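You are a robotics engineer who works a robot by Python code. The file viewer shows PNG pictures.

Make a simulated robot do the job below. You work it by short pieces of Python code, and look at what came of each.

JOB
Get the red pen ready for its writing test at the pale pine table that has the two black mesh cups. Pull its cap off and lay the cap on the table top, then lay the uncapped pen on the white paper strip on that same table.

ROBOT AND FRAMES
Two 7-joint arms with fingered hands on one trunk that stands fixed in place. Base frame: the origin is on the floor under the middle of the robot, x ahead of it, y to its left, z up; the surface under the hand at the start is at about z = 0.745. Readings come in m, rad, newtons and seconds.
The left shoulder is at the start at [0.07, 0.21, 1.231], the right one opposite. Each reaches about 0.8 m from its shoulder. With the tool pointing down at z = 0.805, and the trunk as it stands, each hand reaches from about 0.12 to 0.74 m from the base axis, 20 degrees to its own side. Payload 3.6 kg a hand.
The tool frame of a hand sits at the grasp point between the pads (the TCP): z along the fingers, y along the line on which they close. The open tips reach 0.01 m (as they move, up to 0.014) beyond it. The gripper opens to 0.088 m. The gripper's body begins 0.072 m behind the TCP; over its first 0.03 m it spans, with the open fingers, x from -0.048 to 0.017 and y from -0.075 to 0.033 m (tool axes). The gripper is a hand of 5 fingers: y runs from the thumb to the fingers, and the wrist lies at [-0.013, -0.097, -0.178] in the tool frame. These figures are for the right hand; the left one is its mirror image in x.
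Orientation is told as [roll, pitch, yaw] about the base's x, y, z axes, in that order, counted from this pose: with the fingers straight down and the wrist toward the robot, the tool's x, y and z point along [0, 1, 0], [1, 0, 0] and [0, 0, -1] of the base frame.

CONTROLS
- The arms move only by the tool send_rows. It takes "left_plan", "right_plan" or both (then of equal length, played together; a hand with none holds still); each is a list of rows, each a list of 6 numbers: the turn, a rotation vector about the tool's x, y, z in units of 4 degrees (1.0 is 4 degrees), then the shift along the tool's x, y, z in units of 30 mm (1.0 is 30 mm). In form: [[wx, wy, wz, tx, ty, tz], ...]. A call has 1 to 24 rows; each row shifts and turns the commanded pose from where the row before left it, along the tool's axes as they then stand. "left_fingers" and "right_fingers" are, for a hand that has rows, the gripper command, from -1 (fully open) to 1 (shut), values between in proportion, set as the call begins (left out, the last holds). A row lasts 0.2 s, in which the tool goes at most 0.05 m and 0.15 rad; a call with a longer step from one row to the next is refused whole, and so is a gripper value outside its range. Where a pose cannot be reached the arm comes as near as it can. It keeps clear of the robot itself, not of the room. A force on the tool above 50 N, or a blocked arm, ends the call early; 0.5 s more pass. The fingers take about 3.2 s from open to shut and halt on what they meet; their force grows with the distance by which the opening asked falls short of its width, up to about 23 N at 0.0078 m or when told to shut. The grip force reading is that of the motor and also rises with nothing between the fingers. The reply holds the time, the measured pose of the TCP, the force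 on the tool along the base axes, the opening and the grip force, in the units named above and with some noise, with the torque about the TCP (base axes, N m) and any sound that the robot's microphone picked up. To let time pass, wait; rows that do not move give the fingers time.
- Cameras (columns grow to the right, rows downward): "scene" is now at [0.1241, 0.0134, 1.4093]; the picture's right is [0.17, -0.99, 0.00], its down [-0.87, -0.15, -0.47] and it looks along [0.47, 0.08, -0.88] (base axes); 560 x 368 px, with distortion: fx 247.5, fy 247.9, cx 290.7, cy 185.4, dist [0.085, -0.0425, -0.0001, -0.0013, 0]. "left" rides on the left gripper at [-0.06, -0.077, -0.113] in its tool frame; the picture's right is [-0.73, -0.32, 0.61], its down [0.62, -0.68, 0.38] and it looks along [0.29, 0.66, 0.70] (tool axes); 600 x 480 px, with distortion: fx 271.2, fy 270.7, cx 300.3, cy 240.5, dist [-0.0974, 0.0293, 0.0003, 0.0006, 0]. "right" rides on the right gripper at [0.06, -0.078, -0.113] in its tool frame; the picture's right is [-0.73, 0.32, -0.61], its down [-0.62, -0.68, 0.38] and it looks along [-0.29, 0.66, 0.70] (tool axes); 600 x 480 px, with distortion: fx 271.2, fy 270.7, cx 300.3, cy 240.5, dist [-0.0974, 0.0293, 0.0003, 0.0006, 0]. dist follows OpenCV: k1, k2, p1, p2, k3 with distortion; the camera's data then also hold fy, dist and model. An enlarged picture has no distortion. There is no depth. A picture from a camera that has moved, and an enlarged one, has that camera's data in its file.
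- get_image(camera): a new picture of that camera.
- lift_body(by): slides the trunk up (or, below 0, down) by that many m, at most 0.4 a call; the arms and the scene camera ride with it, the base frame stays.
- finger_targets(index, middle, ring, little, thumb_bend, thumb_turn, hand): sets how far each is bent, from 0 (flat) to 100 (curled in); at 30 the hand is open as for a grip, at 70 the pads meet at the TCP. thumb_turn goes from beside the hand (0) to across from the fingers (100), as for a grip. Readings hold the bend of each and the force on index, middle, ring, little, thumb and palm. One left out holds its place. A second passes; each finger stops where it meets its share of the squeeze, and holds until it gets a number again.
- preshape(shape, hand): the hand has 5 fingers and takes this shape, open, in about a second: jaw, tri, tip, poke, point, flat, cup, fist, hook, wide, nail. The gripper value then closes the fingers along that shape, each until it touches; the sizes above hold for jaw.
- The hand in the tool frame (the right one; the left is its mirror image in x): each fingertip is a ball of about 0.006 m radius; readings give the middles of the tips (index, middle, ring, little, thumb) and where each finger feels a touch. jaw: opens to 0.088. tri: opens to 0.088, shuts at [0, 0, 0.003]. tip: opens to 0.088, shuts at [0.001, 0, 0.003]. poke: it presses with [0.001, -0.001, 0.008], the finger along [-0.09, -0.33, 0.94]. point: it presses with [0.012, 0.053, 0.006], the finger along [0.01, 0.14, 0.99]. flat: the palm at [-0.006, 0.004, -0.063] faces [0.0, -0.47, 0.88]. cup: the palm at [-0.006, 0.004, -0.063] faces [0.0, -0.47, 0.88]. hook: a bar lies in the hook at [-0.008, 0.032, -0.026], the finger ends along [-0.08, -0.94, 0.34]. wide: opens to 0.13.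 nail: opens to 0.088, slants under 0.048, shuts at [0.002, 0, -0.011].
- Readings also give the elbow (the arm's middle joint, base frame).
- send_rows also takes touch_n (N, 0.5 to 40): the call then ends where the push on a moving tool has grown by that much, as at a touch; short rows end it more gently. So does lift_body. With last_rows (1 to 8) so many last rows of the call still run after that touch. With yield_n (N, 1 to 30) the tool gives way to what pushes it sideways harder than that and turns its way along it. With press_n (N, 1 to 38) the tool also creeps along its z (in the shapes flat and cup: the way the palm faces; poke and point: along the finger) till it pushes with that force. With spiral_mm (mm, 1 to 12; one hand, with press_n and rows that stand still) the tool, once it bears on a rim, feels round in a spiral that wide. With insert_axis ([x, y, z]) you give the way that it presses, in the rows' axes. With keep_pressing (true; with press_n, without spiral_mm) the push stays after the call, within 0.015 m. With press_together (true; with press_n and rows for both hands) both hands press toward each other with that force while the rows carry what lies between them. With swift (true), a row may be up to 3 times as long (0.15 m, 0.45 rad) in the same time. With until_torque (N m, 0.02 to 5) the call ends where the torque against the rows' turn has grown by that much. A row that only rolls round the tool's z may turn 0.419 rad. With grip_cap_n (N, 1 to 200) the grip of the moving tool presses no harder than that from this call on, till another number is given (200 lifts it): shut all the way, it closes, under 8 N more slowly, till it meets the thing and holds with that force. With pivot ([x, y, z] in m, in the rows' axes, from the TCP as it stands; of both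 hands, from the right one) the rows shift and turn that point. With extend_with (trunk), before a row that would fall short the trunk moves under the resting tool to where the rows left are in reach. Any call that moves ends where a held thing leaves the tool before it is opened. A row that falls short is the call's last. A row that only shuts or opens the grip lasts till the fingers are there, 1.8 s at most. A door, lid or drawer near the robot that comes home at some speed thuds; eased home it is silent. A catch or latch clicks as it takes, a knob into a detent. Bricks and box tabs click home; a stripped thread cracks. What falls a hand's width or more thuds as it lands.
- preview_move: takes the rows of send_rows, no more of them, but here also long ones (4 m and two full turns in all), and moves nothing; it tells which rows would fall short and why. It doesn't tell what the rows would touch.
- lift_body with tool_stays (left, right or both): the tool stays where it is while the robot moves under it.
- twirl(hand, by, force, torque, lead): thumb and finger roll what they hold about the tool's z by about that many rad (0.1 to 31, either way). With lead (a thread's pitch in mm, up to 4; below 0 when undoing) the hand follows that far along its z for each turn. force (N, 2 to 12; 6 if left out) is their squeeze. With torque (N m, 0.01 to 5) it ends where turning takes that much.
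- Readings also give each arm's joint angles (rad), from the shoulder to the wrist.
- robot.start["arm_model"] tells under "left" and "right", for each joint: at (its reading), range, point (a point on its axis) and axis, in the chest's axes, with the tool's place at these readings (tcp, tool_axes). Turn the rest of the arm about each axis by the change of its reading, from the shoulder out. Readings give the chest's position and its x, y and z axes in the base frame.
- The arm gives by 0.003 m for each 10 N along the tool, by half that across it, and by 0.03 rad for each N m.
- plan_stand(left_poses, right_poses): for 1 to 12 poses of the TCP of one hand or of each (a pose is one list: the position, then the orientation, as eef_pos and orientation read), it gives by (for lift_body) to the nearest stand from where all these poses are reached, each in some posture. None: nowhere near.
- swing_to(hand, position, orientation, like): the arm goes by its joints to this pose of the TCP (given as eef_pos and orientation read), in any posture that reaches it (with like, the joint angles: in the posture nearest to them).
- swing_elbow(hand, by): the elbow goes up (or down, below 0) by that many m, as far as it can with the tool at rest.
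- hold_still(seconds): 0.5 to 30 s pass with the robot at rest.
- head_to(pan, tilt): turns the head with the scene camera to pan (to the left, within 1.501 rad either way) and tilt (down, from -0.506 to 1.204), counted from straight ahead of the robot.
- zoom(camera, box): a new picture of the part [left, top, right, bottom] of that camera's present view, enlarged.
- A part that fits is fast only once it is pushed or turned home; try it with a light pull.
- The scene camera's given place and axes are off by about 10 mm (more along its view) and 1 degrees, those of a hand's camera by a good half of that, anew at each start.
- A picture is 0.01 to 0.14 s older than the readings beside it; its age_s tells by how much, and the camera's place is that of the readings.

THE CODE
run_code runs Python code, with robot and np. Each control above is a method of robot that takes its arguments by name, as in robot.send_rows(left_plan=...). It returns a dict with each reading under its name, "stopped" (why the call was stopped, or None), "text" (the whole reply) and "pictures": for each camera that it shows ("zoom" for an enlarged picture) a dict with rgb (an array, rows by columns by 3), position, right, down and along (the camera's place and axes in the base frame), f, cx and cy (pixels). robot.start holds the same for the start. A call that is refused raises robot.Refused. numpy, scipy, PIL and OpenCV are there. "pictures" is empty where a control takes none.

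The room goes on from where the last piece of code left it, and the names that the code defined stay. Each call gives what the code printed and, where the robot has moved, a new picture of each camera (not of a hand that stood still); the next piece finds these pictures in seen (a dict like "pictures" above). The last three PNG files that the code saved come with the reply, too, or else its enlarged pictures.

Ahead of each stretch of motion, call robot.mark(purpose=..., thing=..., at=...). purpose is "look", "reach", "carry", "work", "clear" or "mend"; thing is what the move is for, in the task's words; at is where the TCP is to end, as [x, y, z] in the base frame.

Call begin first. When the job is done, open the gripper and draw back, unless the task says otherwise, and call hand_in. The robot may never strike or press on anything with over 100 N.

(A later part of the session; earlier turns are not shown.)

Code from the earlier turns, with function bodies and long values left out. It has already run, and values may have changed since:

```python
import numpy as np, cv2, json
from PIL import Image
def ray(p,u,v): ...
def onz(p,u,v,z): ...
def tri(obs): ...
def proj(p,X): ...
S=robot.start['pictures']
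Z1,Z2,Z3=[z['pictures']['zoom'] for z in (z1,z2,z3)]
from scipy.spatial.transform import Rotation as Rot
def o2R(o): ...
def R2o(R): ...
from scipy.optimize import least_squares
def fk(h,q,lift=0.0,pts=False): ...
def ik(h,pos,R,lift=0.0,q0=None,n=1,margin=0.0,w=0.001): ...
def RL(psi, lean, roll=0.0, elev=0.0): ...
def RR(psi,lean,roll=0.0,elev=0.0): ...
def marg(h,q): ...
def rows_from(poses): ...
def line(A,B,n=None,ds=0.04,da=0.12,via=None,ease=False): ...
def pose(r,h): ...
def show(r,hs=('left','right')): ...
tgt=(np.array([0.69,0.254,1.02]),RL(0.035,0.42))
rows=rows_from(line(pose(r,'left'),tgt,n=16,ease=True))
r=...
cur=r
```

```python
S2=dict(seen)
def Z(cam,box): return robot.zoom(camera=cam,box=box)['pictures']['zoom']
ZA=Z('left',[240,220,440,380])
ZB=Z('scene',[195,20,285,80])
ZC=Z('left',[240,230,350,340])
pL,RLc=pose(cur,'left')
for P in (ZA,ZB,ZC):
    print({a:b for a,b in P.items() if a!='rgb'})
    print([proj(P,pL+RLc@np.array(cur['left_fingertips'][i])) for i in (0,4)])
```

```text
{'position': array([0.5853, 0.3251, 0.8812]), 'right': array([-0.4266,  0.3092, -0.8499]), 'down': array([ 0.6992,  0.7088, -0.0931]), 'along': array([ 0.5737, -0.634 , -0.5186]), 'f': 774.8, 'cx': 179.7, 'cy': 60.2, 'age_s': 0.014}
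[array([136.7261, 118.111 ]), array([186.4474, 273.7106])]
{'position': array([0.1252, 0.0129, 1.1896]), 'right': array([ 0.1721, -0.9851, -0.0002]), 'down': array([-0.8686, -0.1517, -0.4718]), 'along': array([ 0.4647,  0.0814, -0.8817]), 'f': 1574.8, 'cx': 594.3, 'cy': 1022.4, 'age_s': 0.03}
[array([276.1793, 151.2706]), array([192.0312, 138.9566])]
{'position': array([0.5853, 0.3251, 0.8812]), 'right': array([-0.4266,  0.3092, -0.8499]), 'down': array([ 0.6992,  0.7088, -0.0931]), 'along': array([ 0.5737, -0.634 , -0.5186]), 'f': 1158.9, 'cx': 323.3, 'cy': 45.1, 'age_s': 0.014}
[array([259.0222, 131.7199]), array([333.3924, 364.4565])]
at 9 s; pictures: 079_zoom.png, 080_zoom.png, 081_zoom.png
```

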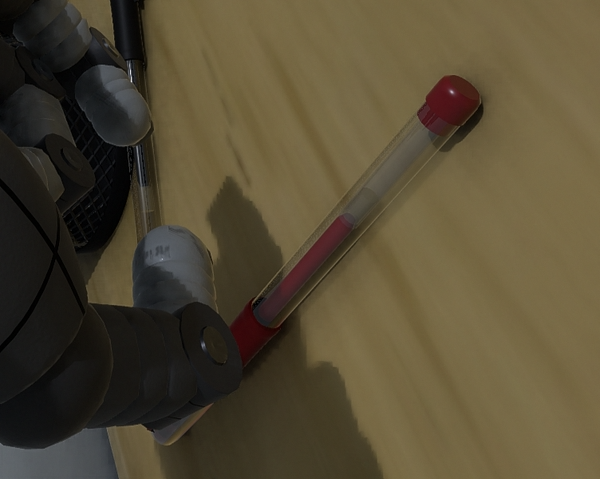

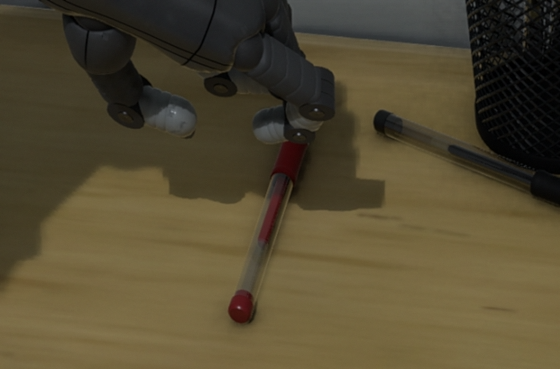

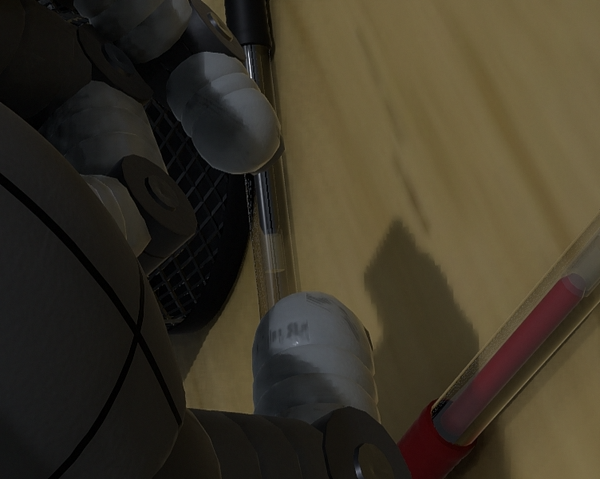

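```python
def corner(P,u,v,w=4):
    g=cv2.cvtColor(np.ascontiguousarray(P['rgb']),cv2.COLOR_RGB2GRAY)
    a=P['rgb'].astype(np.float32); g=np.ascontiguousarray(a[...,2]-0.6*a[...,0]+100)
    c=cv2.cornerSubPix(g,np.array([[[u,v]]],np.float32),(w,w),(-1,-1),(3,50,0.001))[0,0]
    return float(c[0]),float(c[1])
obs=[]  # (cam, picture, name, u, v, sigma_px)
for cam,P,lst in (('scene',S['scene'],{'FL':(259,149),'FR':(359,161),'NR':(352,187),'NL':(254,175)}),('left',S['left'],{'FL':(378,192),'FR':(572,35),'NL':(414,232)}),('right',S['right'],{'FR':(194,360),'NR':(134,428)})):
    for k,q in lst.items():
        c=corner(P,*q);print(cam,k,q,np.round(c,1));obs.append((cam,P,k,*c,0.8))
tiles=[]
for cam,lst in (('scene',{'FL':(248,95),'FR':(382,110),'NR':(373,141),'NL':(240,125)}),('left',{'FL':(419,111),'FR':(283,23)}),('right',{'FR':(294,342)})):
    for k,q in lst.items():
        P=Z(cam,[q[0]-30,max(0,q[1]-22),q[0]+30,q[1]+22])
        g=proj(P,onz(S2[cam],*q,0.745)); c=corner(P,*g,w=20); c=corner(P,*c,w=10)
        print(cam,k,g,np.round(c,1),onz(P,*c,0.745))
        im=P['rgb'].copy();cv2.circle(im,(int(round(c[0])),int(round(c[1]))),4,(255,0,0),1)
        u,v=int(c[0]),int(c[1]);tiles.append(im[v-80:v+80,u-80:u+80]);obs.append((cam,P,k,*c,2.0))
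Image.fromarray(np.hstack(tiles)).save('corners.png')
ZR=Z('right',[225,370,305,434]); Image.fromarray(ZR['rgb']).save('rt.png')
ZR2=Z('right',[295,205,385,277]); Image.fromarray(ZR2['rgb']).save('rf.png')
pR,RRc=pose(cur,'right')
for P in (ZR,ZR2): print([proj(P,pR+RRc@np.array(cur['right_fingertips'][i])) for i in (0,1,2,4)])
```

```text
scene FL (259, 149) [259.9 148.3]
scene FR (359, 161) [358.7 162.1]
scene NR (352, 187) [351.1 186.6]
scene NL (254, 175) [253.3 173.4]
left FL (378, 192) [377.1 192.3]
left FR (572, 35) [571.2  33.1]
left NL (414, 232) [413.4 232.9]
right FR (194, 360) [194.1 359.7]
right NR (134, 428) [132.7 428.9]
scene FL [279.5259 183.1658] [289.6 179.3] [0.5946 0.2    0.745 ]
scene FR [281.3026 184.0382] [285.8 189.2] [ 0.5961 -0.1272  0.745 ]
scene NR [281.4534 184.5248] [278.8 181.6] [ 0.5023 -0.1068  0.745 ]
scene NL [278.8685 183.8725] [275.3 183.2] [0.4957 0.1981 0.745 ]
left FL [294.7802 243.3506] [298.8 254.3] [0.5908 0.1918 0.745 ]
left FR [302.3155 242.6265] [297.2 239.5] [ 0.588  -0.1269  0.745 ]
right FR [300.66   236.1341] [304.2 242. ] [ 0.5765 -0.1247  0.745 ]
[array([ 653.4798, -979.5867]), array([ 744.8373, -890.4725]), array([ 861.2233, -823.7449]), array([271.7801,  96.415 ])]
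[array([138.9089, 142.8166]), array([228.7179, 230.4203]), array([343.1311, 296.0168]), array([-236.321 , 1200.5799])]
at 9 s; pictures: corners.png, rt.png, rf.png
```

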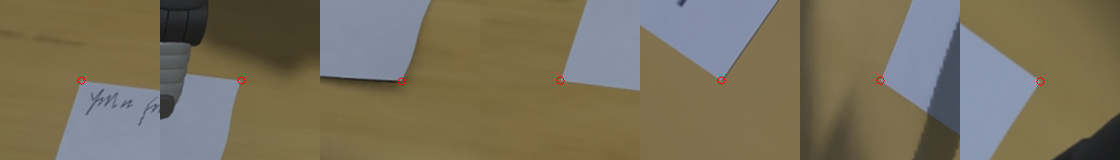

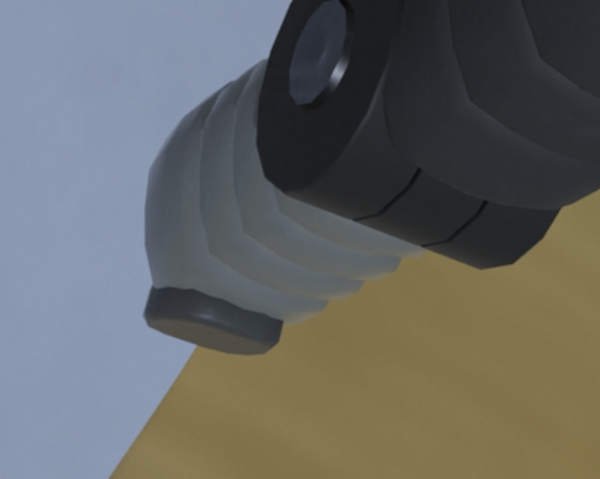

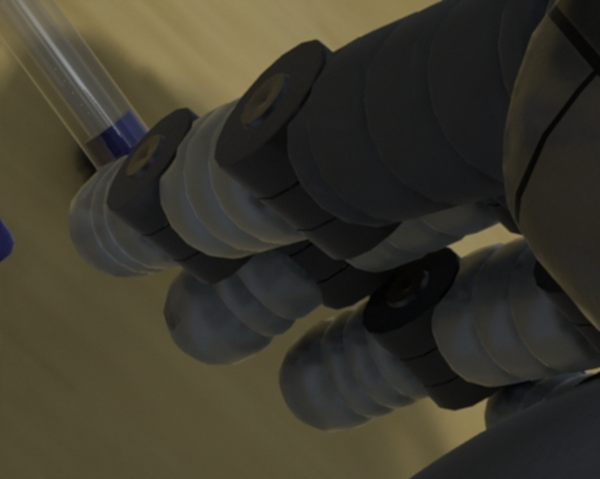

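```python
obs+= [('scene',Z1,'tail',238,298,2),('left',Z2,'tail',374,378,3),('left',ZA,'tail',454,100,3),('scene',ZB,'tail',241,307,2),
       ('scene',Z1,'ink',253,243,3),('left',Z2,'ink',309,301,3),('left',ZA,'ink',346,221,3),('scene',ZB,'ink',264,238,3),
       ('scene',Z1,'bt',341,135,2),('left',Z2,'bt',280,77,3),('right',Z3,'bt',492,285,4),('scene',ZB,'bt',382,121,2),
       ('scene',Z1,'gr',267,189,4),('left',Z2,'gr',256,232,5),('right',Z3,'gr',175,243,8),('scene',ZB,'gr',284,177,4),('left',ZA,'gr',266,313,5)]
tipsL=[pL+RLc@np.array(t) for t in cur['left_fingertips']]; tipsR=[pR+RRc@np.array(t) for t in cur['right_fingertips']]
known=[('left',ZC,tipsL[0],235,128,4),('left',ZC,tipsL[4],313,350,5),('scene',ZB,tipsL[0],269,127,3),('scene',ZB,tipsL[4],179,121,3),
       ('right',ZR,tipsR[4],245,222,12),('right',ZR2,tipsR[0],128,215,7),('right',ZR2,tipsR[1],222,305,7),('right',ZR2,tipsR[2],337,372,7)]
CAMS=['scene','left','right']
def fix(P,e):
    A=np.array([P['right'],P['down'],P['along']]).T
    B=A@Rot.from_rotvec(e[3:]).as_matrix()
    Q=dict(P);Q['position']=np.array(P['position'])+A@e[:3];Q['right'],Q['down'],Q['along']=B.T
    return Q
def bundle(extra=None):
    names=sorted({o[2] for o in obs})
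    X0=[onz(*[(o[1],o[3],o[4]) for o in obs if o[2]==n][0],0.748) for n in names]
    def f(x):
        E={c:x[6*i:6*i+6] for i,c in enumerate(CAMS)};X=dict(zip(names,x[18:].reshape(-1,3)));res=[]
        for c,P,n,u,v,s in obs: res+=list((proj(fix(P,E[c]),X[n])-(u,v))/s)
        for c,P,Y,u,v,s in known: res+=list((proj(fix(P,E[c]),Y)-(u,v))/s)
        for c in CAMS:
            k=1 if c=='scene' else 0.6
            res+=list(E[c][:3]/(0.008*k))+list(E[c][3:]/(0.014*k))
        res.append((X['FL'][2]-0.746)/0.005)
        if extra: res+=extra(X)
        return np.array(res)
    r=least_squares(f,np.r_[np.zeros(18),np.ravel(X0)],x_scale=0.01,loss='soft_l1')
    E={c:r.x[6*i:6*i+6] for i,c in enumerate(CAMS)};X=dict(zip(names,r.x[18:].reshape(-1,3)))
    sd=np.sqrt(np.diag(np.linalg.inv(r.jac.T@r.jac)))
    print('rms',np.sqrt(np.mean(r.fun**2)));print(r.fun.round(1))
    for c in CAMS: print(c,E[c])
    for i,n in enumerate(names): print(n,X[n],sd[18+3*i:21+3*i])
    return E,X
E,X=bundle()
zc=(X['tail'][2]+X['ink'][2])/2
print('cap end',onz(fix(Z1,E['scene']),287,102,zc),onz(fix(Z2,E['left']),171,128,zc),onz(fix(Z3,E['right']),432,163,zc))
print('cap mouth',onz(fix(Z1,E['scene']),276,148,zc),onz(fix(Z2,E['left']),215,184,zc),onz(fix(Z3,E['right']),297,202,zc))
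```

```text
rms 0.5167846354698254
[ 0.3  0.2  0.8  0.4 -0.1  0.4  0.2  0.3 -0.1  0.6  0.2 -0.7  0.1  0.7
  0.5  0.8  0.2  0.1  0.3 -0.5 -0.2  0.2 -0.1 -0.1  0.2 -0.3  0.1 -0.
  0.1 -0.1 -0.1 -0.2 -0.2  0.5 -0.5  0.5 -0.9  0.   0.2  0.5 -0.1 -0.8
 -0.1 -0.2 -0.1 -0.1 -0.2  1.1  0.1 -0.3  0.1  0.2 -0.2 -0.1  0.3 -0.
 -0.2 -0.4 -0.4  0.   0.3 -0.4 -0.1  1.  -0.  -0.4  1.9 -0.2 -0.2  0.1
 -1.5  0.2 -0.2 -1.7  0.1  0.5  0.3  0.4 -0.2 -0.  -0.2 -0.2 -0.1 -0.6
  1.1 -0.9 -0.1  0.7  0.5 -0.1 -1.1 -0.4  0.1  0.2  0.1 -1.4  0.4  0.6
  0.2 -0.7 -0.3]
scene [-0.001  -0.0049  0.0088 -0.0131 -0.0009  0.01  ]
left [ 0.0023 -0.0003 -0.0051 -0.0033  0.0011  0.0015]
right [ 0.0007 -0.0066  0.0017  0.0049  0.0015 -0.0057]
FL [0.5871 0.1954 0.7447] [0.001  0.0007 0.0009]
FR [ 0.5849 -0.1235  0.7441] [0.0006 0.0008 0.0009]
NL [0.4916 0.195  0.7447] [0.0024 0.001  0.0034]
NR [ 0.4927 -0.1025  0.7469] [0.0014 0.0011 0.0019]
bt [0.7813 0.2201 0.7509] [0.0027 0.0011 0.0022]
gr [0.7361 0.2535 0.7497] [0.002  0.001  0.0019]
ink [0.6969 0.2521 0.7493] [0.0014 0.0008 0.0015]
tail [0.6558 0.2504 0.7491] [0.0011 0.0007 0.0013]
cap end [0.8032 0.2572 0.7492] [0.8059 0.2562 0.7492] [0.8011 0.2544 0.7492]
cap mouth [0.7667 0.2552 0.7492] [0.7676 0.2549 0.7492] [0.7652 0.2546 0.7492]
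at 9 s; pictures: none, as the robot has not moved
```

```python
PSI0=0.038; LEAN=0.42
Rg=RL(PSI0,LEAN)
tipmid=np.array([-0.0012,0,-0.0111])
G=np.array([0.692,0.2518,0.7445+0.006+0.004])
pg=G-Rg@tipmid
print(pg)
robot.mark(purpose='reach',thing='red pen',at=[float(v) for v in pg])
A=pose(cur,'left')
path=line(A,(pg,Rg),n=6,via=[pg[0],pg[1],0.775],ease=True)
r=robot.send_rows(left_plan=rows_from(path),touch_n=4)
show(r,['left']);cur=r
ZA=Z('left',[220,210,400,354]);ZB=Z('scene',[205,35,275,81])
```

```text
[0.6976 0.252  0.7449]
t 11.4 stopped None chest [0.0034, 0.0001, 1.0111]
left {'eef_pos': [0.6976, 0.2521, 0.7439], 'orientation': [0.422, 0.001, -1.537], 'force': [-0.3, 0.5, 0.4], 'ft_torque': [0.02, 0.01, -0.02], 'grip_width': 0.0218, 'grasp_force': 0.1, 'shape': 'nail', 'bend': [71.0, 93.0, 95.0, 96.0, 50.0, 100.0], 'finger forces': [0.0, 0.0, 0.0, 0.1, 0.0, 0.0], 'fingertips': [[-0.0021, 0.0168, -0.0109], [0.0072, -0.0034, -0.0406], [0.0207, -0.0057, -0.0451], [0.0314, -0.0057, -0.0528], [-0.0004, -0.0169, -0.0113]], 'joint angles': [1.166, 0.473, -0.785, 0.661, 1.55, -1.232, -1.754], 'elbow': [0.3383, 0.332, 0.9184]} []
at 11 s; pictures: scene, left, 092_zoom.png, 093_zoom.png
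```

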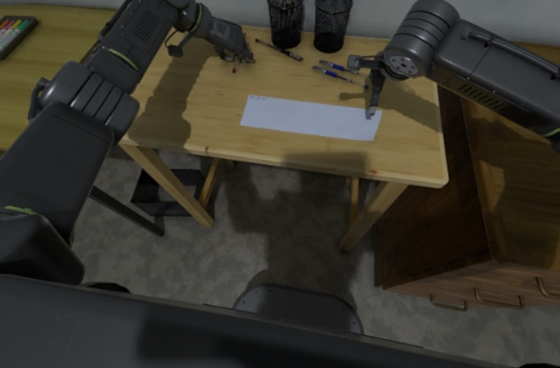

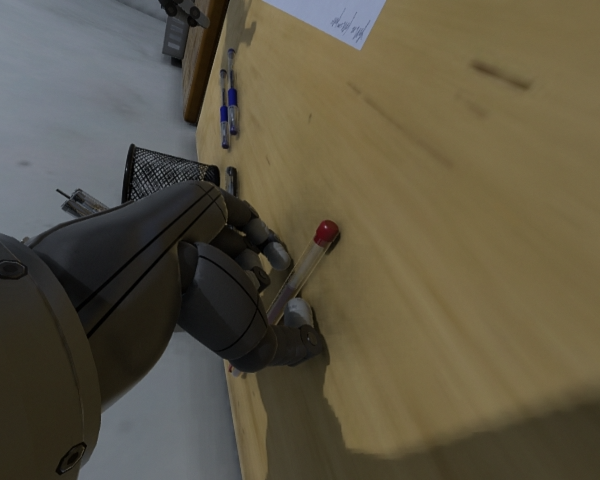

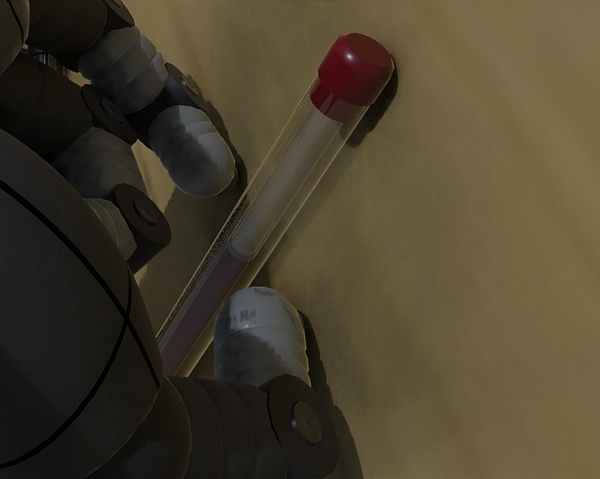

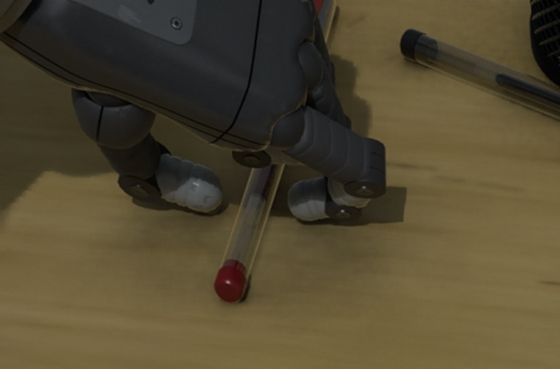

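```python
robot.mark(purpose='reach',thing='red pen',at=[0.6976,0.252,0.741])
dn=[float(v) for v in pose(cur,'left')[1].T@np.array([0,0,-1.])]
Z0=[0.]*6
kw=dict(insert_axis=dn)
try:
    r=robot.send_rows(left_plan=[Z0]*4,press_n=3,**kw)
except robot.Refused as e:
    print('refused',e);kw={}
    r=robot.send_rows(left_plan=[Z0]*4,press_n=3)
print(r['text'].split('right_eef')[0])
if r['left_force'][2]>1.2:
    r=robot.send_rows(left_plan=[Z0]*5,left_fingers=1,grip_cap_n=5,press_n=3,**kw)
    print(r['text'])
cur=r
ZA=Z('left',[220,210,400,354]);ZB=Z('scene',[205,35,275,81])
```

```text
t: 12.5
left_eef_pos: [0.6984, 0.2525, 0.7421]
left_orientation: [0.424, 0.001, -1.537]
left_force: [-0.9, -0.3, 3.0]
left_mean force: [0.18, -0.04, 1.57]
left_ft_torque: [-0.02, 0.03, -0.02]
left_grip_width: 0.0226
left_grasp_force: 0.1
left_shape: nail
left_bend: [71.0, 93.0, 95.0, 96.0, 50.0, 100.0]
left_finger forces: [2.6, 0.0, 0.1, 0.1, 1.3, 0.0]
left_fingertips: [[-0.0021, 0.0168, -0.0109], [0.0072, -0.0034, -0.0406], [0.0207, -0.0057, -0.0451], [0.0314, -0.0057, -0.0528], [-0.0006, -0.0171, -0.0115]]
left_touch: [[-0.0049, 0.014, -0.0053], -, -, -, [-0.0057, -0.0146, -0.0058]]
left_joint angles: [1.168, 0.466, -0.784, 0.646, 1.552, -1.23, -1.766]
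left_elbow: [0.338, 0.3336, 0.9216]

t: 14.8
left_eef_pos: [0.698, 0.2523, 0.7425]
left_orientation: [0.422, 0.001, -1.537]
left_force: [0.4, -1.0, 3.2]
left_mean force: [1.0, -0.61, 3.22]
left_ft_torque: [-0.02, 0.01, 0.02]
left_grip_width: 0.0062
left_grasp_force: 4.7
left_shape: nail
left_bend: [75.0, 99.0, 100.0, 100.0, 50.0, 100.0]
left_finger forces: [7.5, 0.0, 0.1, 0.0, 3.8, 0.0]
left_fingertips: [[-0.0037, 0.0068, -0.0108], [0.0071, -0.0021, -0.0472], [0.0215, -0.0066, -0.0514], [0.0307, -0.0059, -0.0569], [-0.0024, -0.0099, -0.012]]
left_touch: [[-0.0049, 0.0038, -0.0075], -, -, -, [-0.0022, -0.0051, -0.0091]]
left_joint angles: [1.164, 0.471, -0.784, 0.658, 1.55, -1.23, -1.758]
left_elbow: [0.3364, 0.3315, 0.9188]
right_eef_pos: [0.5801, -0.0876, 0.7912]
right_orientation: [-0.001, 0.002, 0.001]
right_force: [-0.7, -0.1, 0.7]
right_mean force: [0.17, -0.26, -0.06]
right_ft_torque: [-0.01, 0.03, 0.01]
right_grip_width: 0.0877
right_grasp_force: 0.1
right_shape: jaw
right_bend: [30.0, 30.0, 30.0, 30.0, 30.0, 97.0]
right_finger forces: [0.0, 0.1, 0.0, 0.1, 0.1, 0.0]
right_fingertips: [[0.0049, 0.0497, 0.0021], [-0.0088, 0.0497, 0.0028], [-0.0228, 0.0508, -0.0001], [-0.036, 0.0475, -0.016], [-0.0005, -0.0505, 0.0013]]
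right_joint angles: [1.295, 0.571, -1.34, 1.752, 0.768, -1.415, 1.154]
right_elbow: [0.3343, -0.3523, 0.9427]
left joints allow a turn about the tool's z of: [0.175, -3.491]
trunk travel left (down, up): [-0.546, 0.394]
chest position: [0.0039, -0.0006, 1.0113]
chest axes: [[1.0, 0.0, -0.0033], [0.0, 1.0, -0.0001], [0.0033, 0.0001, 1.0]]
head pan, tilt: [0.173, 1.075]
at 15 s; pictures: scene, left, 097_zoom.png, 098_zoom.png
```

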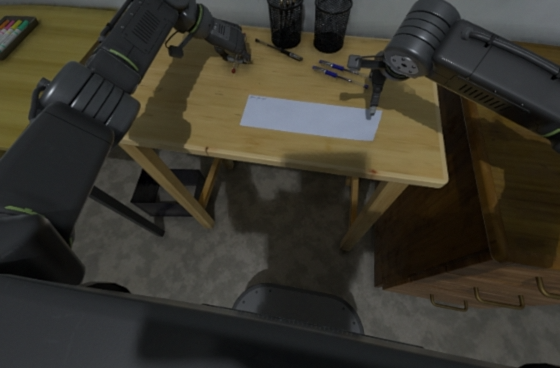

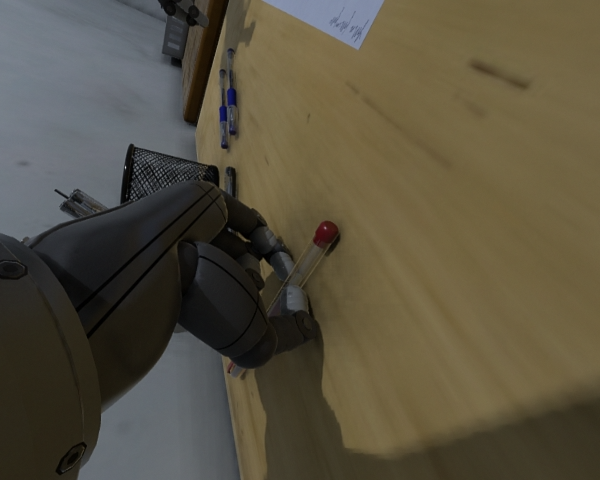

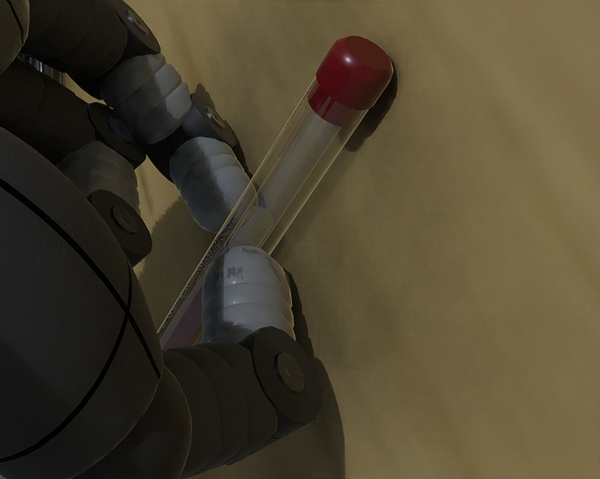

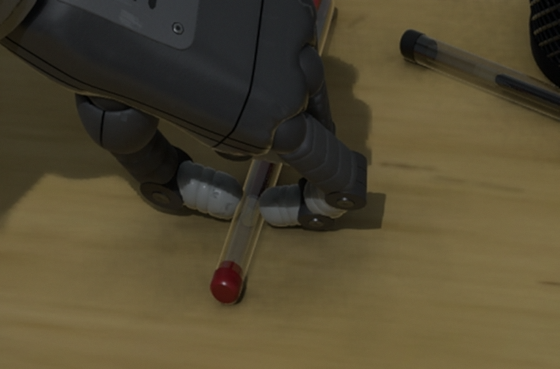

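```python
A=pose(cur,'left')
B=(A[0]+np.array([0,0,0.04]),A[1])
robot.mark(purpose='carry',thing='red pen',at=[float(v) for v in B[0]])
r=robot.send_rows(left_plan=rows_from(line(A,B,n=5)))
print(r['text'].split('right_eef')[0]);cur=r
ZA=Z('left',[190,200,410,390]);ZB=Z('scene',[185,5,305,85])
```

```text
t: 16.3
left_eef_pos: [0.6975, 0.2518, 0.7825]
left_orientation: [0.422, 0.001, -1.537]
left_force: [-0.4, 0.6, -0.2]
left_ft_torque: [0.02, 0.01, 0.02]
left_grip_width: 0.0054
left_grasp_force: 3.3
left_shape: nail
left_bend: [75.0, 97.0, 99.0, 100.0, 50.0, 100.0]
left_finger forces: [2.3, 0.2, 0.1, 0.1, 2.1, 0.0]
left_fingertips: [[-0.0037, 0.0068, -0.0108], [0.0073, -0.0024, -0.0453], [0.0203, -0.0049, -0.0515], [0.0308, -0.005, -0.0576], [-0.0022, -0.0108, -0.0125]]
left_touch: [[-0.0029, 0.0031, -0.0111], -, -, -, [-0.0029, -0.0063, -0.009]]
left_joint angles: [1.208, 0.499, -0.777, 0.731, 1.534, -1.286, -1.676]
left_elbow: [0.3406, 0.3382, 0.9287]
at 16 s; pictures: scene, left, 101_zoom.png, 102_zoom.png
```

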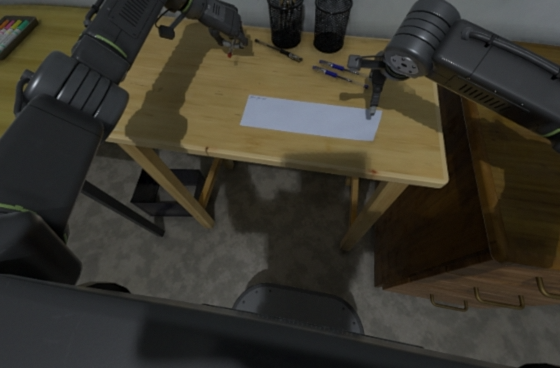

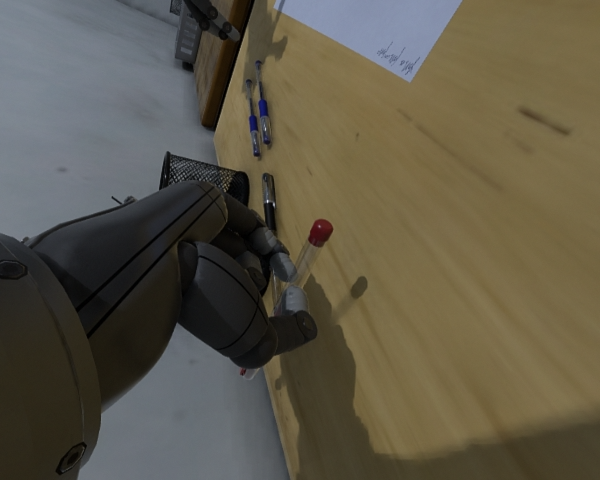

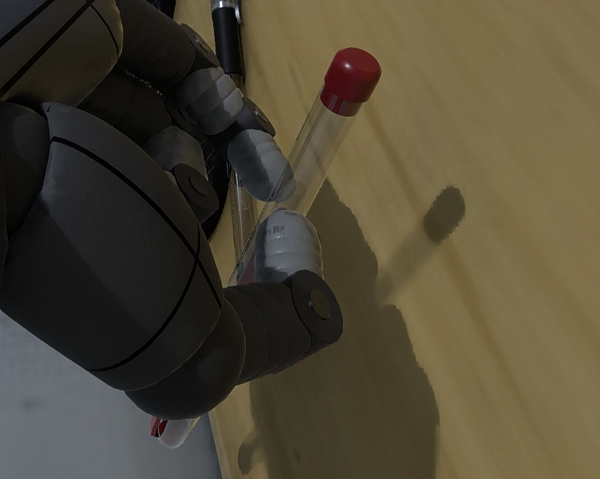

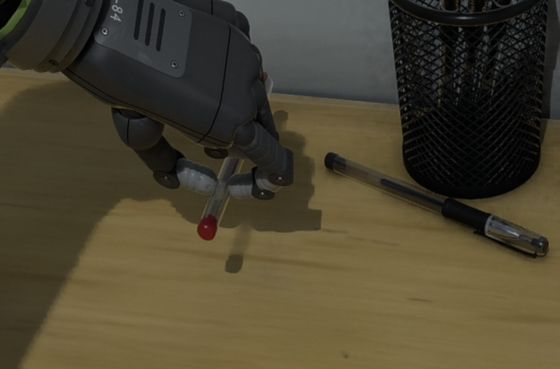

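```python
def T2(*o): return tri([(fix(P,E[c]),u,v) for c,P,u,v in o])
tail,e1=T2(('left',ZA,351,75),('scene',ZB,207,229)); print(tail,e1)
pL,RLc=pose(cur,'left')
o,d=ray(fix(ZA,E['left']),172,433)
ts=np.linspace(0.1,0.3,2001);c=o+ts[:,None]*d;i=np.argmin(abs(np.linalg.norm(c-tail,axis=1)-0.146));cap=c[i]
dd=(cap-tail)/np.linalg.norm(cap-tail)
print('cap',cap,dd,'elev',np.arcsin(dd[2]),'psi',np.arctan2(dd[1],dd[0]),proj(fix(ZB,E['scene']),cap))
print('in tool',RLc.T@(tail-pL),RLc.T@(cap-pL),RLc.T@dd, RLc.T@(tail+0.037*dd-pL))
ZA2=Z('left',[190,200,410,390])
ql0=cur['left_joint angles'];qr0=cur['right_joint angles']
for psi in (-0.3,-0.5,-0.7,-0.9):
  for C in ([0.52,0.10,0.81],[0.50,0.06,0.81]):
    d=np.array([np.cos(psi),np.sin(psi),0])
    PL=np.array(C); PR=PL+0.09*d
    el,ql=ik('left',PL,RL(psi,0.52),-0.22,q0=ql0,margin=0.03)
    for lr in (0,-0.2):
        er,qr=ik('right',PR,RR(psi,lr),-0.22,q0=qr0,margin=0.03)
        print(psi,C,lr,round(el,4),ql.round(2),round(er,4),qr.round(2),fk('right',qr,-0.22,True)[2][3].round(2))
```

```text
[0.6546 0.2516 0.7918] [np.float64(0.0002691216308595389), np.float64(0.000269121630859862)]
cap [0.7999 0.2608 0.7816] [ 0.9956  0.063  -0.0698] elev -0.0699024381219054 psi 0.06321605156158651 [264.5387  80.3013]
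in tool [-0.0353 -0.0013 -0.0261] [ 0.0933 -0.0055  0.0429] [ 0.881  -0.0293  0.4722] [-0.0027 -0.0023 -0.0086]
-0.3 [0.52, 0.1, 0.81] 0 0.0 [ 0.94  0.78 -0.86  1.85  1.53 -1.16 -1.21] 0.0 [ 1.39  0.12 -1.3   0.99  1.57 -1.1  -0.49] [ 0.37 -0.22  0.96]
-0.3 [0.52, 0.1, 0.81] -0.2 0.0 [ 0.94  0.78 -0.86  1.85  1.53 -1.16 -1.21] 0.0 [ 1.38 -0.   -1.16  0.69  1.66 -1.26 -0.63] [ 0.37 -0.18  0.96]
-0.3 [0.5, 0.06, 0.81] 0 0.0 [ 0.94  0.71 -0.89  1.93  1.42 -1.16 -1.07] 0.0 [ 1.35  0.28 -1.27  1.23  1.54 -1.12 -0.42] [ 0.37 -0.27  0.95]
-0.3 [0.5, 0.06, 0.81] -0.2 0.0 [ 0.94  0.71 -0.89  1.93  1.42 -1.16 -1.07] 0.0 [ 1.33  0.2  -1.18  1.01  1.68 -1.25 -0.52] [ 0.37 -0.25  0.95]
-0.5 [0.52, 0.1, 0.81] 0 0.0 [ 1.01  0.76 -0.92  1.74  1.72 -1.23 -1.47] 0.0 [ 1.33  0.21 -1.23  1.21  1.34 -1.11 -0.16] [ 0.37 -0.25  0.95]
-0.5 [0.52, 0.1, 0.81] -0.2 0.0 [ 1.01  0.76 -0.92  1.74  1.72 -1.23 -1.47] 0.0 [ 1.3   0.15 -1.12  1.03  1.48 -1.19 -0.27] [ 0.37 -0.23  0.94]
-0.5 [0.5, 0.06, 0.81] 0 0.0 [ 1.02  0.71 -0.97  1.83  1.64 -1.18 -1.34] 0.0 [ 1.34  0.38 -1.29  1.41  1.39 -1.08 -0.1 ] [ 0.36 -0.3   0.95]
-0.5 [0.5, 0.06, 0.81] -0.2 0.0 [ 1.02  0.71 -0.97  1.83  1.64 -1.18 -1.34] 0.0 [ 1.25  0.31 -1.1   1.24  1.49 -1.21 -0.21] [ 0.36 -0.28  0.93]
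-0.7 [0.52, 0.1, 0.81] 0 0.0 [ 1.04  0.71 -0.92  1.61  1.82 -1.37 -1.7 ] 0.0 [ 1.34  0.3  -1.29  1.38  1.2  -1.09  0.18] [ 0.36 -0.27  0.95]
-0.7 [0.52, 0.1, 0.81] -0.2 0.0 [ 1.04  0.71 -0.92  1.61  1.82 -1.37 -1.7 ] 0.0 [ 1.25  0.27 -1.13  1.27  1.32 -1.15  0.06] [ 0.36 -0.27  0.93]
-0.7 [0.5, 0.06, 0.81] 0 0.0 [ 1.02  0.65 -0.92  1.71  1.75 -1.33 -1.57] 0.0 [ 1.31  0.44 -1.28  1.56  1.2  -1.11  0.21] [ 0.35 -0.32  0.94]
-0.7 [0.5, 0.06, 0.81] -0.2 0.0 [ 1.02  0.65 -0.92  1.71  1.75 -1.33 -1.57] 0.0 [ 1.21  0.41 -1.1   1.45  1.34 -1.17  0.09] [ 0.35 -0.31  0.92]
-0.9 [0.52, 0.1, 0.81] 0 0.0 [ 1.24  0.71 -1.2   1.49  2.05 -1.38 -1.96] 0.0 [ 1.34  0.35 -1.32  1.53  1.04 -1.15  0.51] [ 0.36 -0.29  0.95]
-0.9 [0.52, 0.1, 0.81] -0.2 0.0 [ 1.24  0.71 -1.2   1.49  2.05 -1.38 -1.96] 0.0 [ 1.25  0.36 -1.18  1.47  1.18 -1.12  0.41] [ 0.35 -0.3   0.93]
-0.9 [0.5, 0.06, 0.81] 0 0.0 [ 1.14  0.64 -1.07  1.59  1.92 -1.38 -1.81] 0.0 [ 1.32  0.5  -1.31  1.7   1.06 -1.16  0.53] [ 0.35 -0.33  0.95]
-0.9 [0.5, 0.06, 0.81] -0.2 0.0 [ 1.14  0.64 -1.07  1.59  1.92 -1.38 -1.81] 0.0 [ 1.22  0.51 -1.17  1.63  1.2  -1.13  0.43] [ 0.34 -0.34  0.92]
at 16 s; pictures: 104_zoom.png
```

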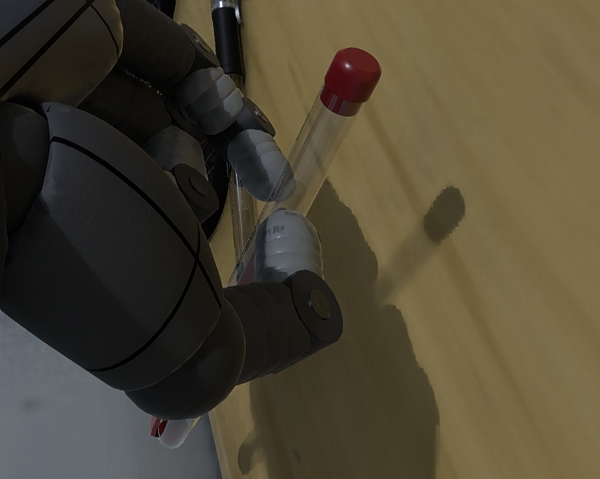

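```python
PSI=-0.5; d=np.array([np.cos(PSI),np.sin(PSI),0])
RLm=RL(PSI-0.03,0.49); PLm=np.array([0.505,0.09,0.797])
pin=PLm+RLm@np.array([-0.0027,-0.002,-0.009])
capc=pin+0.0905*d
RRm=RR(PSI,0.0); PRh=capc+np.array([0,0,0.045])+0.01*d
print(pin,capc,PRh)
A=pose(cur,'left');B=pose(cur,'right')
pl=line(A,(PLm,RLm),n=14,via=[0.58,0.21,0.805],ease=True)
pr=line(B,(PRh,RRm),n=14,via=[0.60,-0.04,0.86],ease=True)
pv=robot.preview_move(left_plan=rows_from(pl),right_plan=rows_from(pr));print(pv['text'])
if 'short' not in pv['text']:
    robot.mark(purpose='reach',thing='cap of the red pen',at=[float(v) for v in PRh])
    r=robot.preshape(shape='tri',hand='right')
    robot.mark(purpose='carry',thing='red pen',at=[float(v) for v in PLm])
    r=robot.send_rows(left_plan=rows_from(pl),right_plan=rows_from(pr),right_fingers=0.3,grip_cap_n=10)
    print(r['text']);cur=r
```

```text
[0.5003 0.0951 0.8037] [0.5797 0.0517 0.8037] [0.5885 0.0469 0.8487]
every row is in reach
left fingertips at the last pose, as now bent (base frame): [[0.497, 0.087, 0.805], [0.495, 0.098, 0.84], [0.505, 0.096, 0.852], [0.51, 0.093, 0.862], [0.506, 0.102, 0.806]]
right fingertips at the last pose, as now bent (base frame): [[0.608, 0.092, 0.848], [0.621, 0.086, 0.847], [0.633, 0.079, 0.85], [0.643, 0.071, 0.866], [0.565, 0.002, 0.849]]
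t: 21.5
left_eef_pos: [0.507, 0.0894, 0.7965]
left_orientation: [0.487, -0.005, -2.096]
left_force: [-0.7, -0.5, 0.6]
left_ft_torque: [0.03, 0.02, 0.0]
left_grip_width: 0.0039
left_grasp_force: 4.3
left_shape: nail
left_bend: [75.0, 100.0, 100.0, 100.0, 50.0, 100.0]
left_finger forces: [3.8, 0.0, 0.0, 0.0, 3.8, 0.0]
left_fingertips: [[-0.0026, 0.0073, -0.0096], [0.0073, -0.0017, -0.0478], [0.0211, -0.0039, -0.0539], [0.0311, -0.0053, -0.0578], [-0.0017, -0.0097, -0.011]]
left_touch: [[-0.0021, 0.0033, -0.008], -, -, -, [-0.0012, -0.006, -0.0073]]
left_joint angles: [1.038, 0.773, -1.007, 1.773, 1.738, -1.189, -1.449]
left_elbow: [0.2833, 0.4094, 0.9057]
right_eef_pos: [0.589, 0.0482, 0.8508]
right_orientation: [0.0, -0.002, 1.071]
right_force: [-0.8, -0.6, 1.3]
right_ft_torque: [0.0, -0.04, -0.05]
right_grip_width: 0.0302
right_grasp_force: 0.0
right_shape: tri
right_bend: [56.0, 56.0, 95.0, 96.0, 56.0, 100.0]
right_finger forces: [0.0, 0.0, 0.0, 0.0, 0.0, 0.0]
right_fingertips: [[0.0064, 0.0215, 0.0029], [-0.0072, 0.0203, 0.0028], [-0.0213, -0.0057, -0.0457], [-0.0306, -0.0066, -0.051], [-0.0003, -0.0221, 0.0031]]
right_joint angles: [1.456, 0.291, -1.326, 1.323, 1.452, -1.1, -0.075]
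right_elbow: [0.3687, -0.2739, 0.9844]
left joints allow a turn about the tool's z of: [3.142, -2.094]
right joints allow a turn about the tool's z of: [1.92, -0.698]
trunk travel left (down, up): [-0.547, 0.393]
chest position: [0.0025, 0.0015, 1.0108]
chest axes: [[1.0, 0.0, -0.0034], [0.0, 1.0, -0.0007], [0.0034, 0.0007, 1.0]]
head pan, tilt: [0.173, 1.075]
at 22 s; pictures: scene, right, left
```

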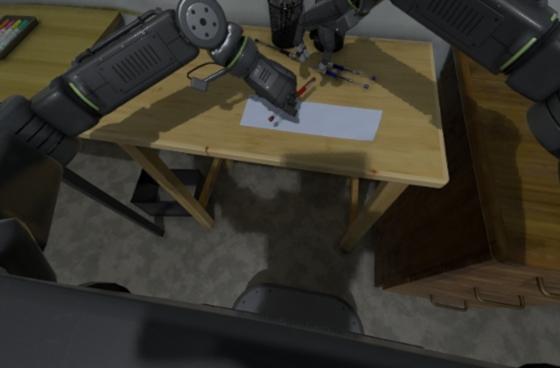

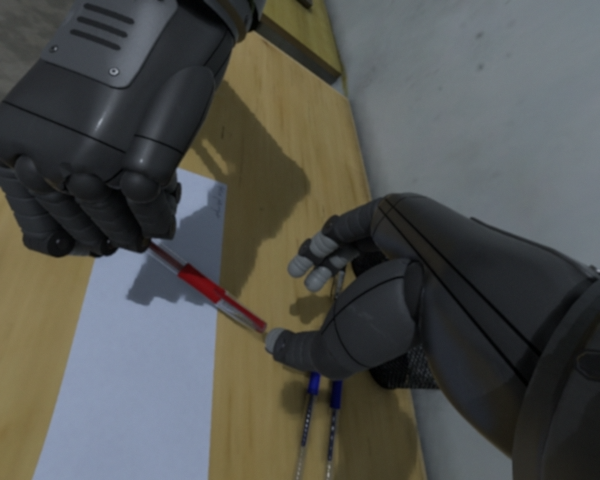

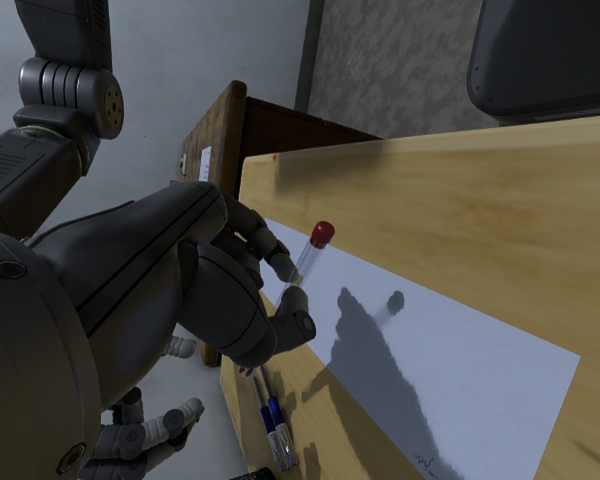

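```python
S3=dict(seen)
ZA=Z('left',[160,210,400,430]);ZB=Z('scene',[250,38,350,128]);ZC=Z('right',[135,215,335,375])
pL,RLc=pose(cur,'left');pR,RRc=pose(cur,'right')
for c,P in (('left',ZA),('scene',ZB),('right',ZC)):
    print(c,[proj(fix(P,E[c]),pR+RRc@np.array(cur['right_fingertips'][i])).round(0) for i in (0,1,4)])
```

```text
left [array([109., 427.]), array([104., 440.]), array([102., 296.])]
scene [array([289.,  83.]), array([308.,  69.]), array([371., 113.])]
right [array([496., 150.]), array([541., 192.]), array([441., 360.])]
at 22 s; pictures: 109_zoom.png, 110_zoom.png, 111_zoom.png
```

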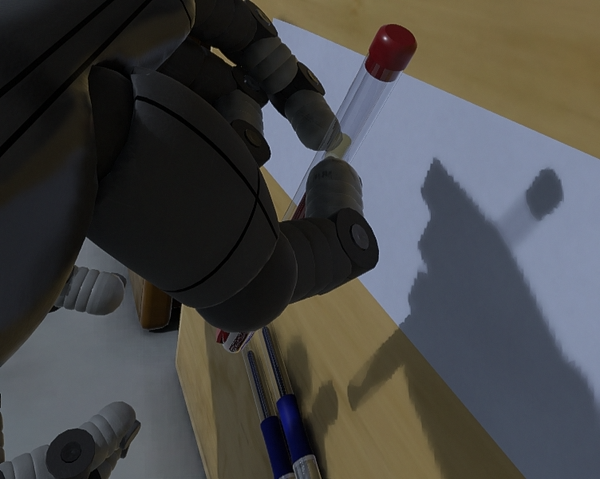

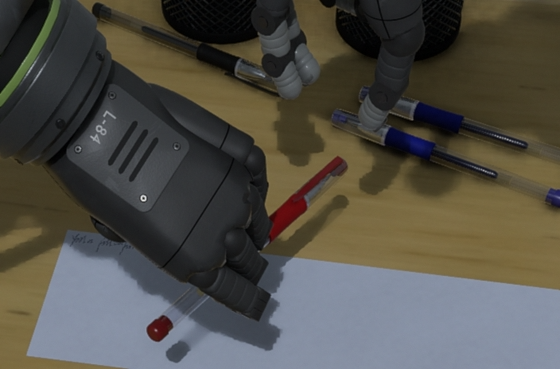

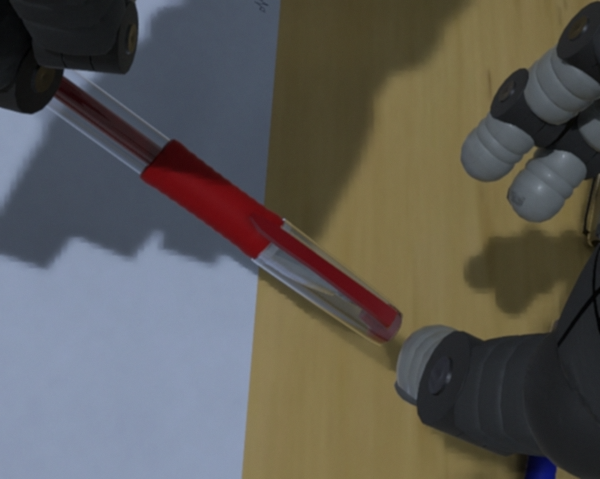

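```python
tR=[pR+RRc@np.array(t) for t in cur['right_fingertips']]
ti,e=T2(('left',ZA,118,419),('scene',ZB,290,86),('right',ZC,489,155));print('idx',ti-tR[0],np.round(e,4))
tt,e=T2(('left',ZA,106,293),('scene',ZB,371,117),('right',ZC,431,358));print('thumb',tt-tR[4],np.round(e,4))
ce,e=T2(('left',ZA,234,338),('scene',ZB,341,167),('right',ZC,389,326));print('cap end',ce,np.round(e,4))
ce2,e=T2(('scene',ZB,341,167),('right',ZC,389,326));print('cap end',ce2,np.round(e,4))
cm,e=T2(('scene',ZB,299,203),('right',ZC,268,240));print('mouth',cm,np.round(e,4))
tail,e=T2(('left',ZA,392,47),('scene',ZB,158,329));print('tail',tail,np.round(e,4))
dd=(ce-tail)/np.linalg.norm(ce-tail);print(dd,np.linalg.norm(ce-tail),np.arctan2(dd[1],dd[0]),np.arcsin(dd[2]))
print('mouth s',(cm-tail)@dd,cm-tail-((cm-tail)@dd)*dd)
print('in left tool',RLc.T@(tail-pL),RLc.T@(ce-pL),RLc.T@dd)
print('in right tool',RRc.T@(cm-pR),RRc.T@(ce-pR))
```

```text
idx [-0.0007 -0.0008 -0.0019] [0.0007 0.0006 0.0001]
thumb [-0.0012  0.     -0.0012] [0.0002 0.0005 0.0004]
cap end [0.595  0.0415 0.8022] [0.0004 0.0006 0.0003]
cap end [0.5954 0.0416 0.8015] [0.0004 0.0004]
mouth [0.5643 0.059  0.8023] [0.0002 0.0002]
tail [0.4701 0.1136 0.8022] [0.0001 0.0001]
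[ 0.8661 -0.4999 -0.0001] 0.1442440457149366 -0.5234420627042473 -0.00012822957577129316
mouth s 0.10888815307354183 [-0.0001 -0.0002  0.0001]
in left tool [-0.0363 -0.0024 -0.0257] [ 0.0912 -0.0027  0.0419] [ 0.8837 -0.0018  0.4681]
in right tool [ 0.0269 -0.0025  0.0485] [-0.0085 -0.0031  0.0486]
at 22 s; pictures: none, as the robot has not moved
```

```python
PSI=-0.523; d=np.array([np.cos(PSI),np.sin(PSI),0])
RRg=RR(PSI,0.0)
capc=(cm+ce)/2+np.array([0.001,0.0004,0.0015])
PRg=capc-RRg@np.array([-0.001,-0.0005,0.002])
robot.mark(purpose='reach',thing='cap of the red pen',at=[float(v) for v in PRg])
pr=line(pose(cur,'right'),(PRg,RRg),n=6,via=PRg+np.array([0,0,0.025]),ease=True)
r=robot.send_rows(right_plan=rows_from(pr),right_fingers=0.5)
print(PRg);print(r['text']);cur=r
ZA=Z('left',[160,210,400,430]);ZB=Z('scene',[262,55,342,125]);ZC=Z('right',[200,205,380,349])
```

```text
[0.58   0.0516 0.8057]
t: 23.2
left_eef_pos: [0.5072, 0.0893, 0.7966]
left_orientation: [0.487, -0.005, -2.096]
left_force: [0.0, 0.7, 0.5]
left_ft_torque: [0.01, 0.0, 0.01]
left_grip_width: 0.0039
left_grasp_force: 4.6
left_shape: nail
left_bend: [75.0, 100.0, 100.0, 100.0, 50.0, 100.0]
left_finger forces: [4.0, 0.0, 0.0, 0.1, 3.9, 0.0]
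left_fingertips: [[-0.0026, 0.0073, -0.0096], [0.0073, -0.0017, -0.0478], [0.0211, -0.0039, -0.0539], [0.0311, -0.0053, -0.0578], [-0.0017, -0.0097, -0.011]]
left_touch: [[-0.0017, 0.0031, -0.0086], -, -, -, [-0.0008, -0.0058, -0.0079]]
left_joint angles: [1.038, 0.773, -1.007, 1.773, 1.738, -1.189, -1.449]
left_elbow: [0.2833, 0.4094, 0.9057]
right_eef_pos: [0.5794, 0.05, 0.8054]
right_orientation: [0.0, 0.003, 1.044]
right_force: [0.0, 0.9, 0.5]
right_ft_torque: [0.0, -0.01, -0.01]
right_grip_width: 0.0214
right_grasp_force: 0.0
right_shape: tri
right_bend: [59.0, 60.0, 95.0, 96.0, 61.0, 100.0]
right_finger forces: [0.0, 0.1, 0.0, 0.0, 0.1, 0.0]
right_fingertips: [[0.007, 0.0171, 0.0026], [-0.0065, 0.0174, 0.0034], [-0.0213, -0.0057, -0.0457], [-0.0306, -0.0066, -0.051], [0.0, -0.0167, 0.0027]]
right_joint angles: [1.381, 0.307, -1.361, 1.374, 1.367, -1.035, -0.012]
right_elbow: [0.3672, -0.2768, 0.9597]
right joints allow a turn about the tool's z of: [1.92, -0.873]
trunk travel left (down, up): [-0.547, 0.393]
chest position: [0.0026, 0.0015, 1.0108]
chest axes: [[1.0, 0.0, -0.0034], [0.0, 1.0, -0.0007], [0.0034, 0.0007, 1.0]]
head pan, tilt: [0.173, 1.075]
at 23 s; pictures: scene, right, 113_zoom.png, 114_zoom.png, 115_zoom.png
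```

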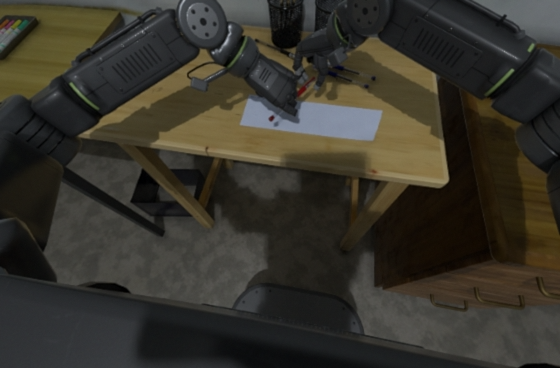

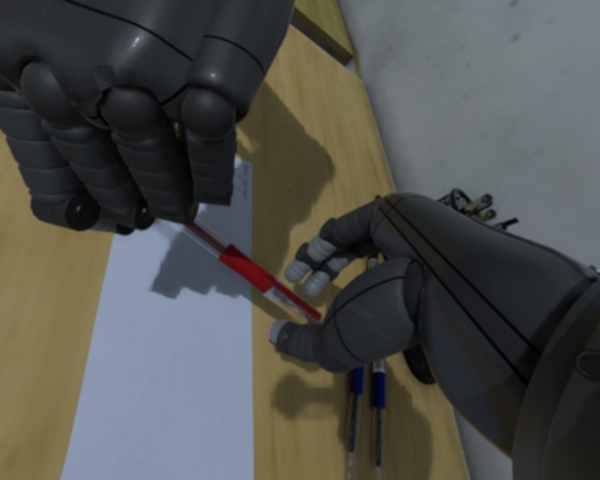

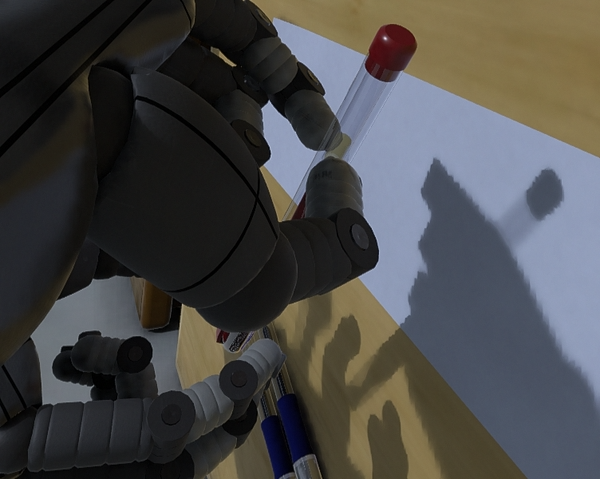

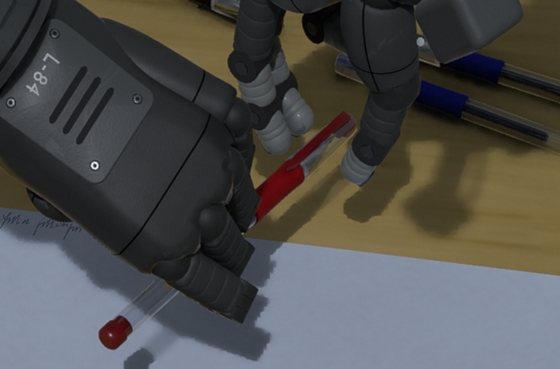

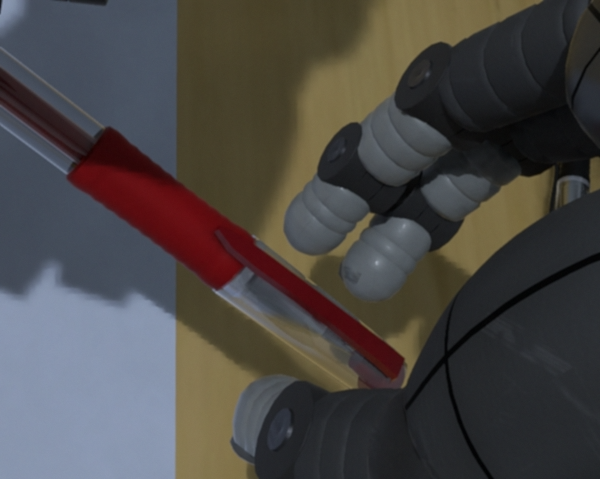

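```python
pR,RRc=pose(cur,'right')
for n,o in (('idx',(('left',ZA,267,355),('scene',ZB,277,140),('right',ZC,313,226))),('mid',(('scene',ZB,299,121),('right',ZC,368,273))),('thumb',(('scene',ZB,356,171),('right',ZC,273,415))),('mouth',(('scene',ZB,297,171),('right',ZC,234,265))),('end',(('scene',ZB,349,124),('right',ZC,386,376)))):
    x,e=T2(*o);print(n,RRc.T@(x-pR),np.round(e,4))
print(RRc.T@(cm-pR),RRc.T@(ce-pR))
```

```text
idx [0.0063 0.0173 0.0046] [0.0001 0.0007 0.0008]
mid [-0.007   0.0161  0.0034] [0.0009 0.0009]
thumb [-0.0006 -0.0171  0.0049] [0.0002 0.0002]
mouth [ 0.0181 -0.002   0.0009] [0.0002 0.0002]
end [-0.0138 -0.0032 -0.0019] [0.0001 0.0001]
[0.0176 0.0002 0.0031] [-0.0178  0.0005  0.0032]
at 23 s; pictures: none, as the robot has not moved
```

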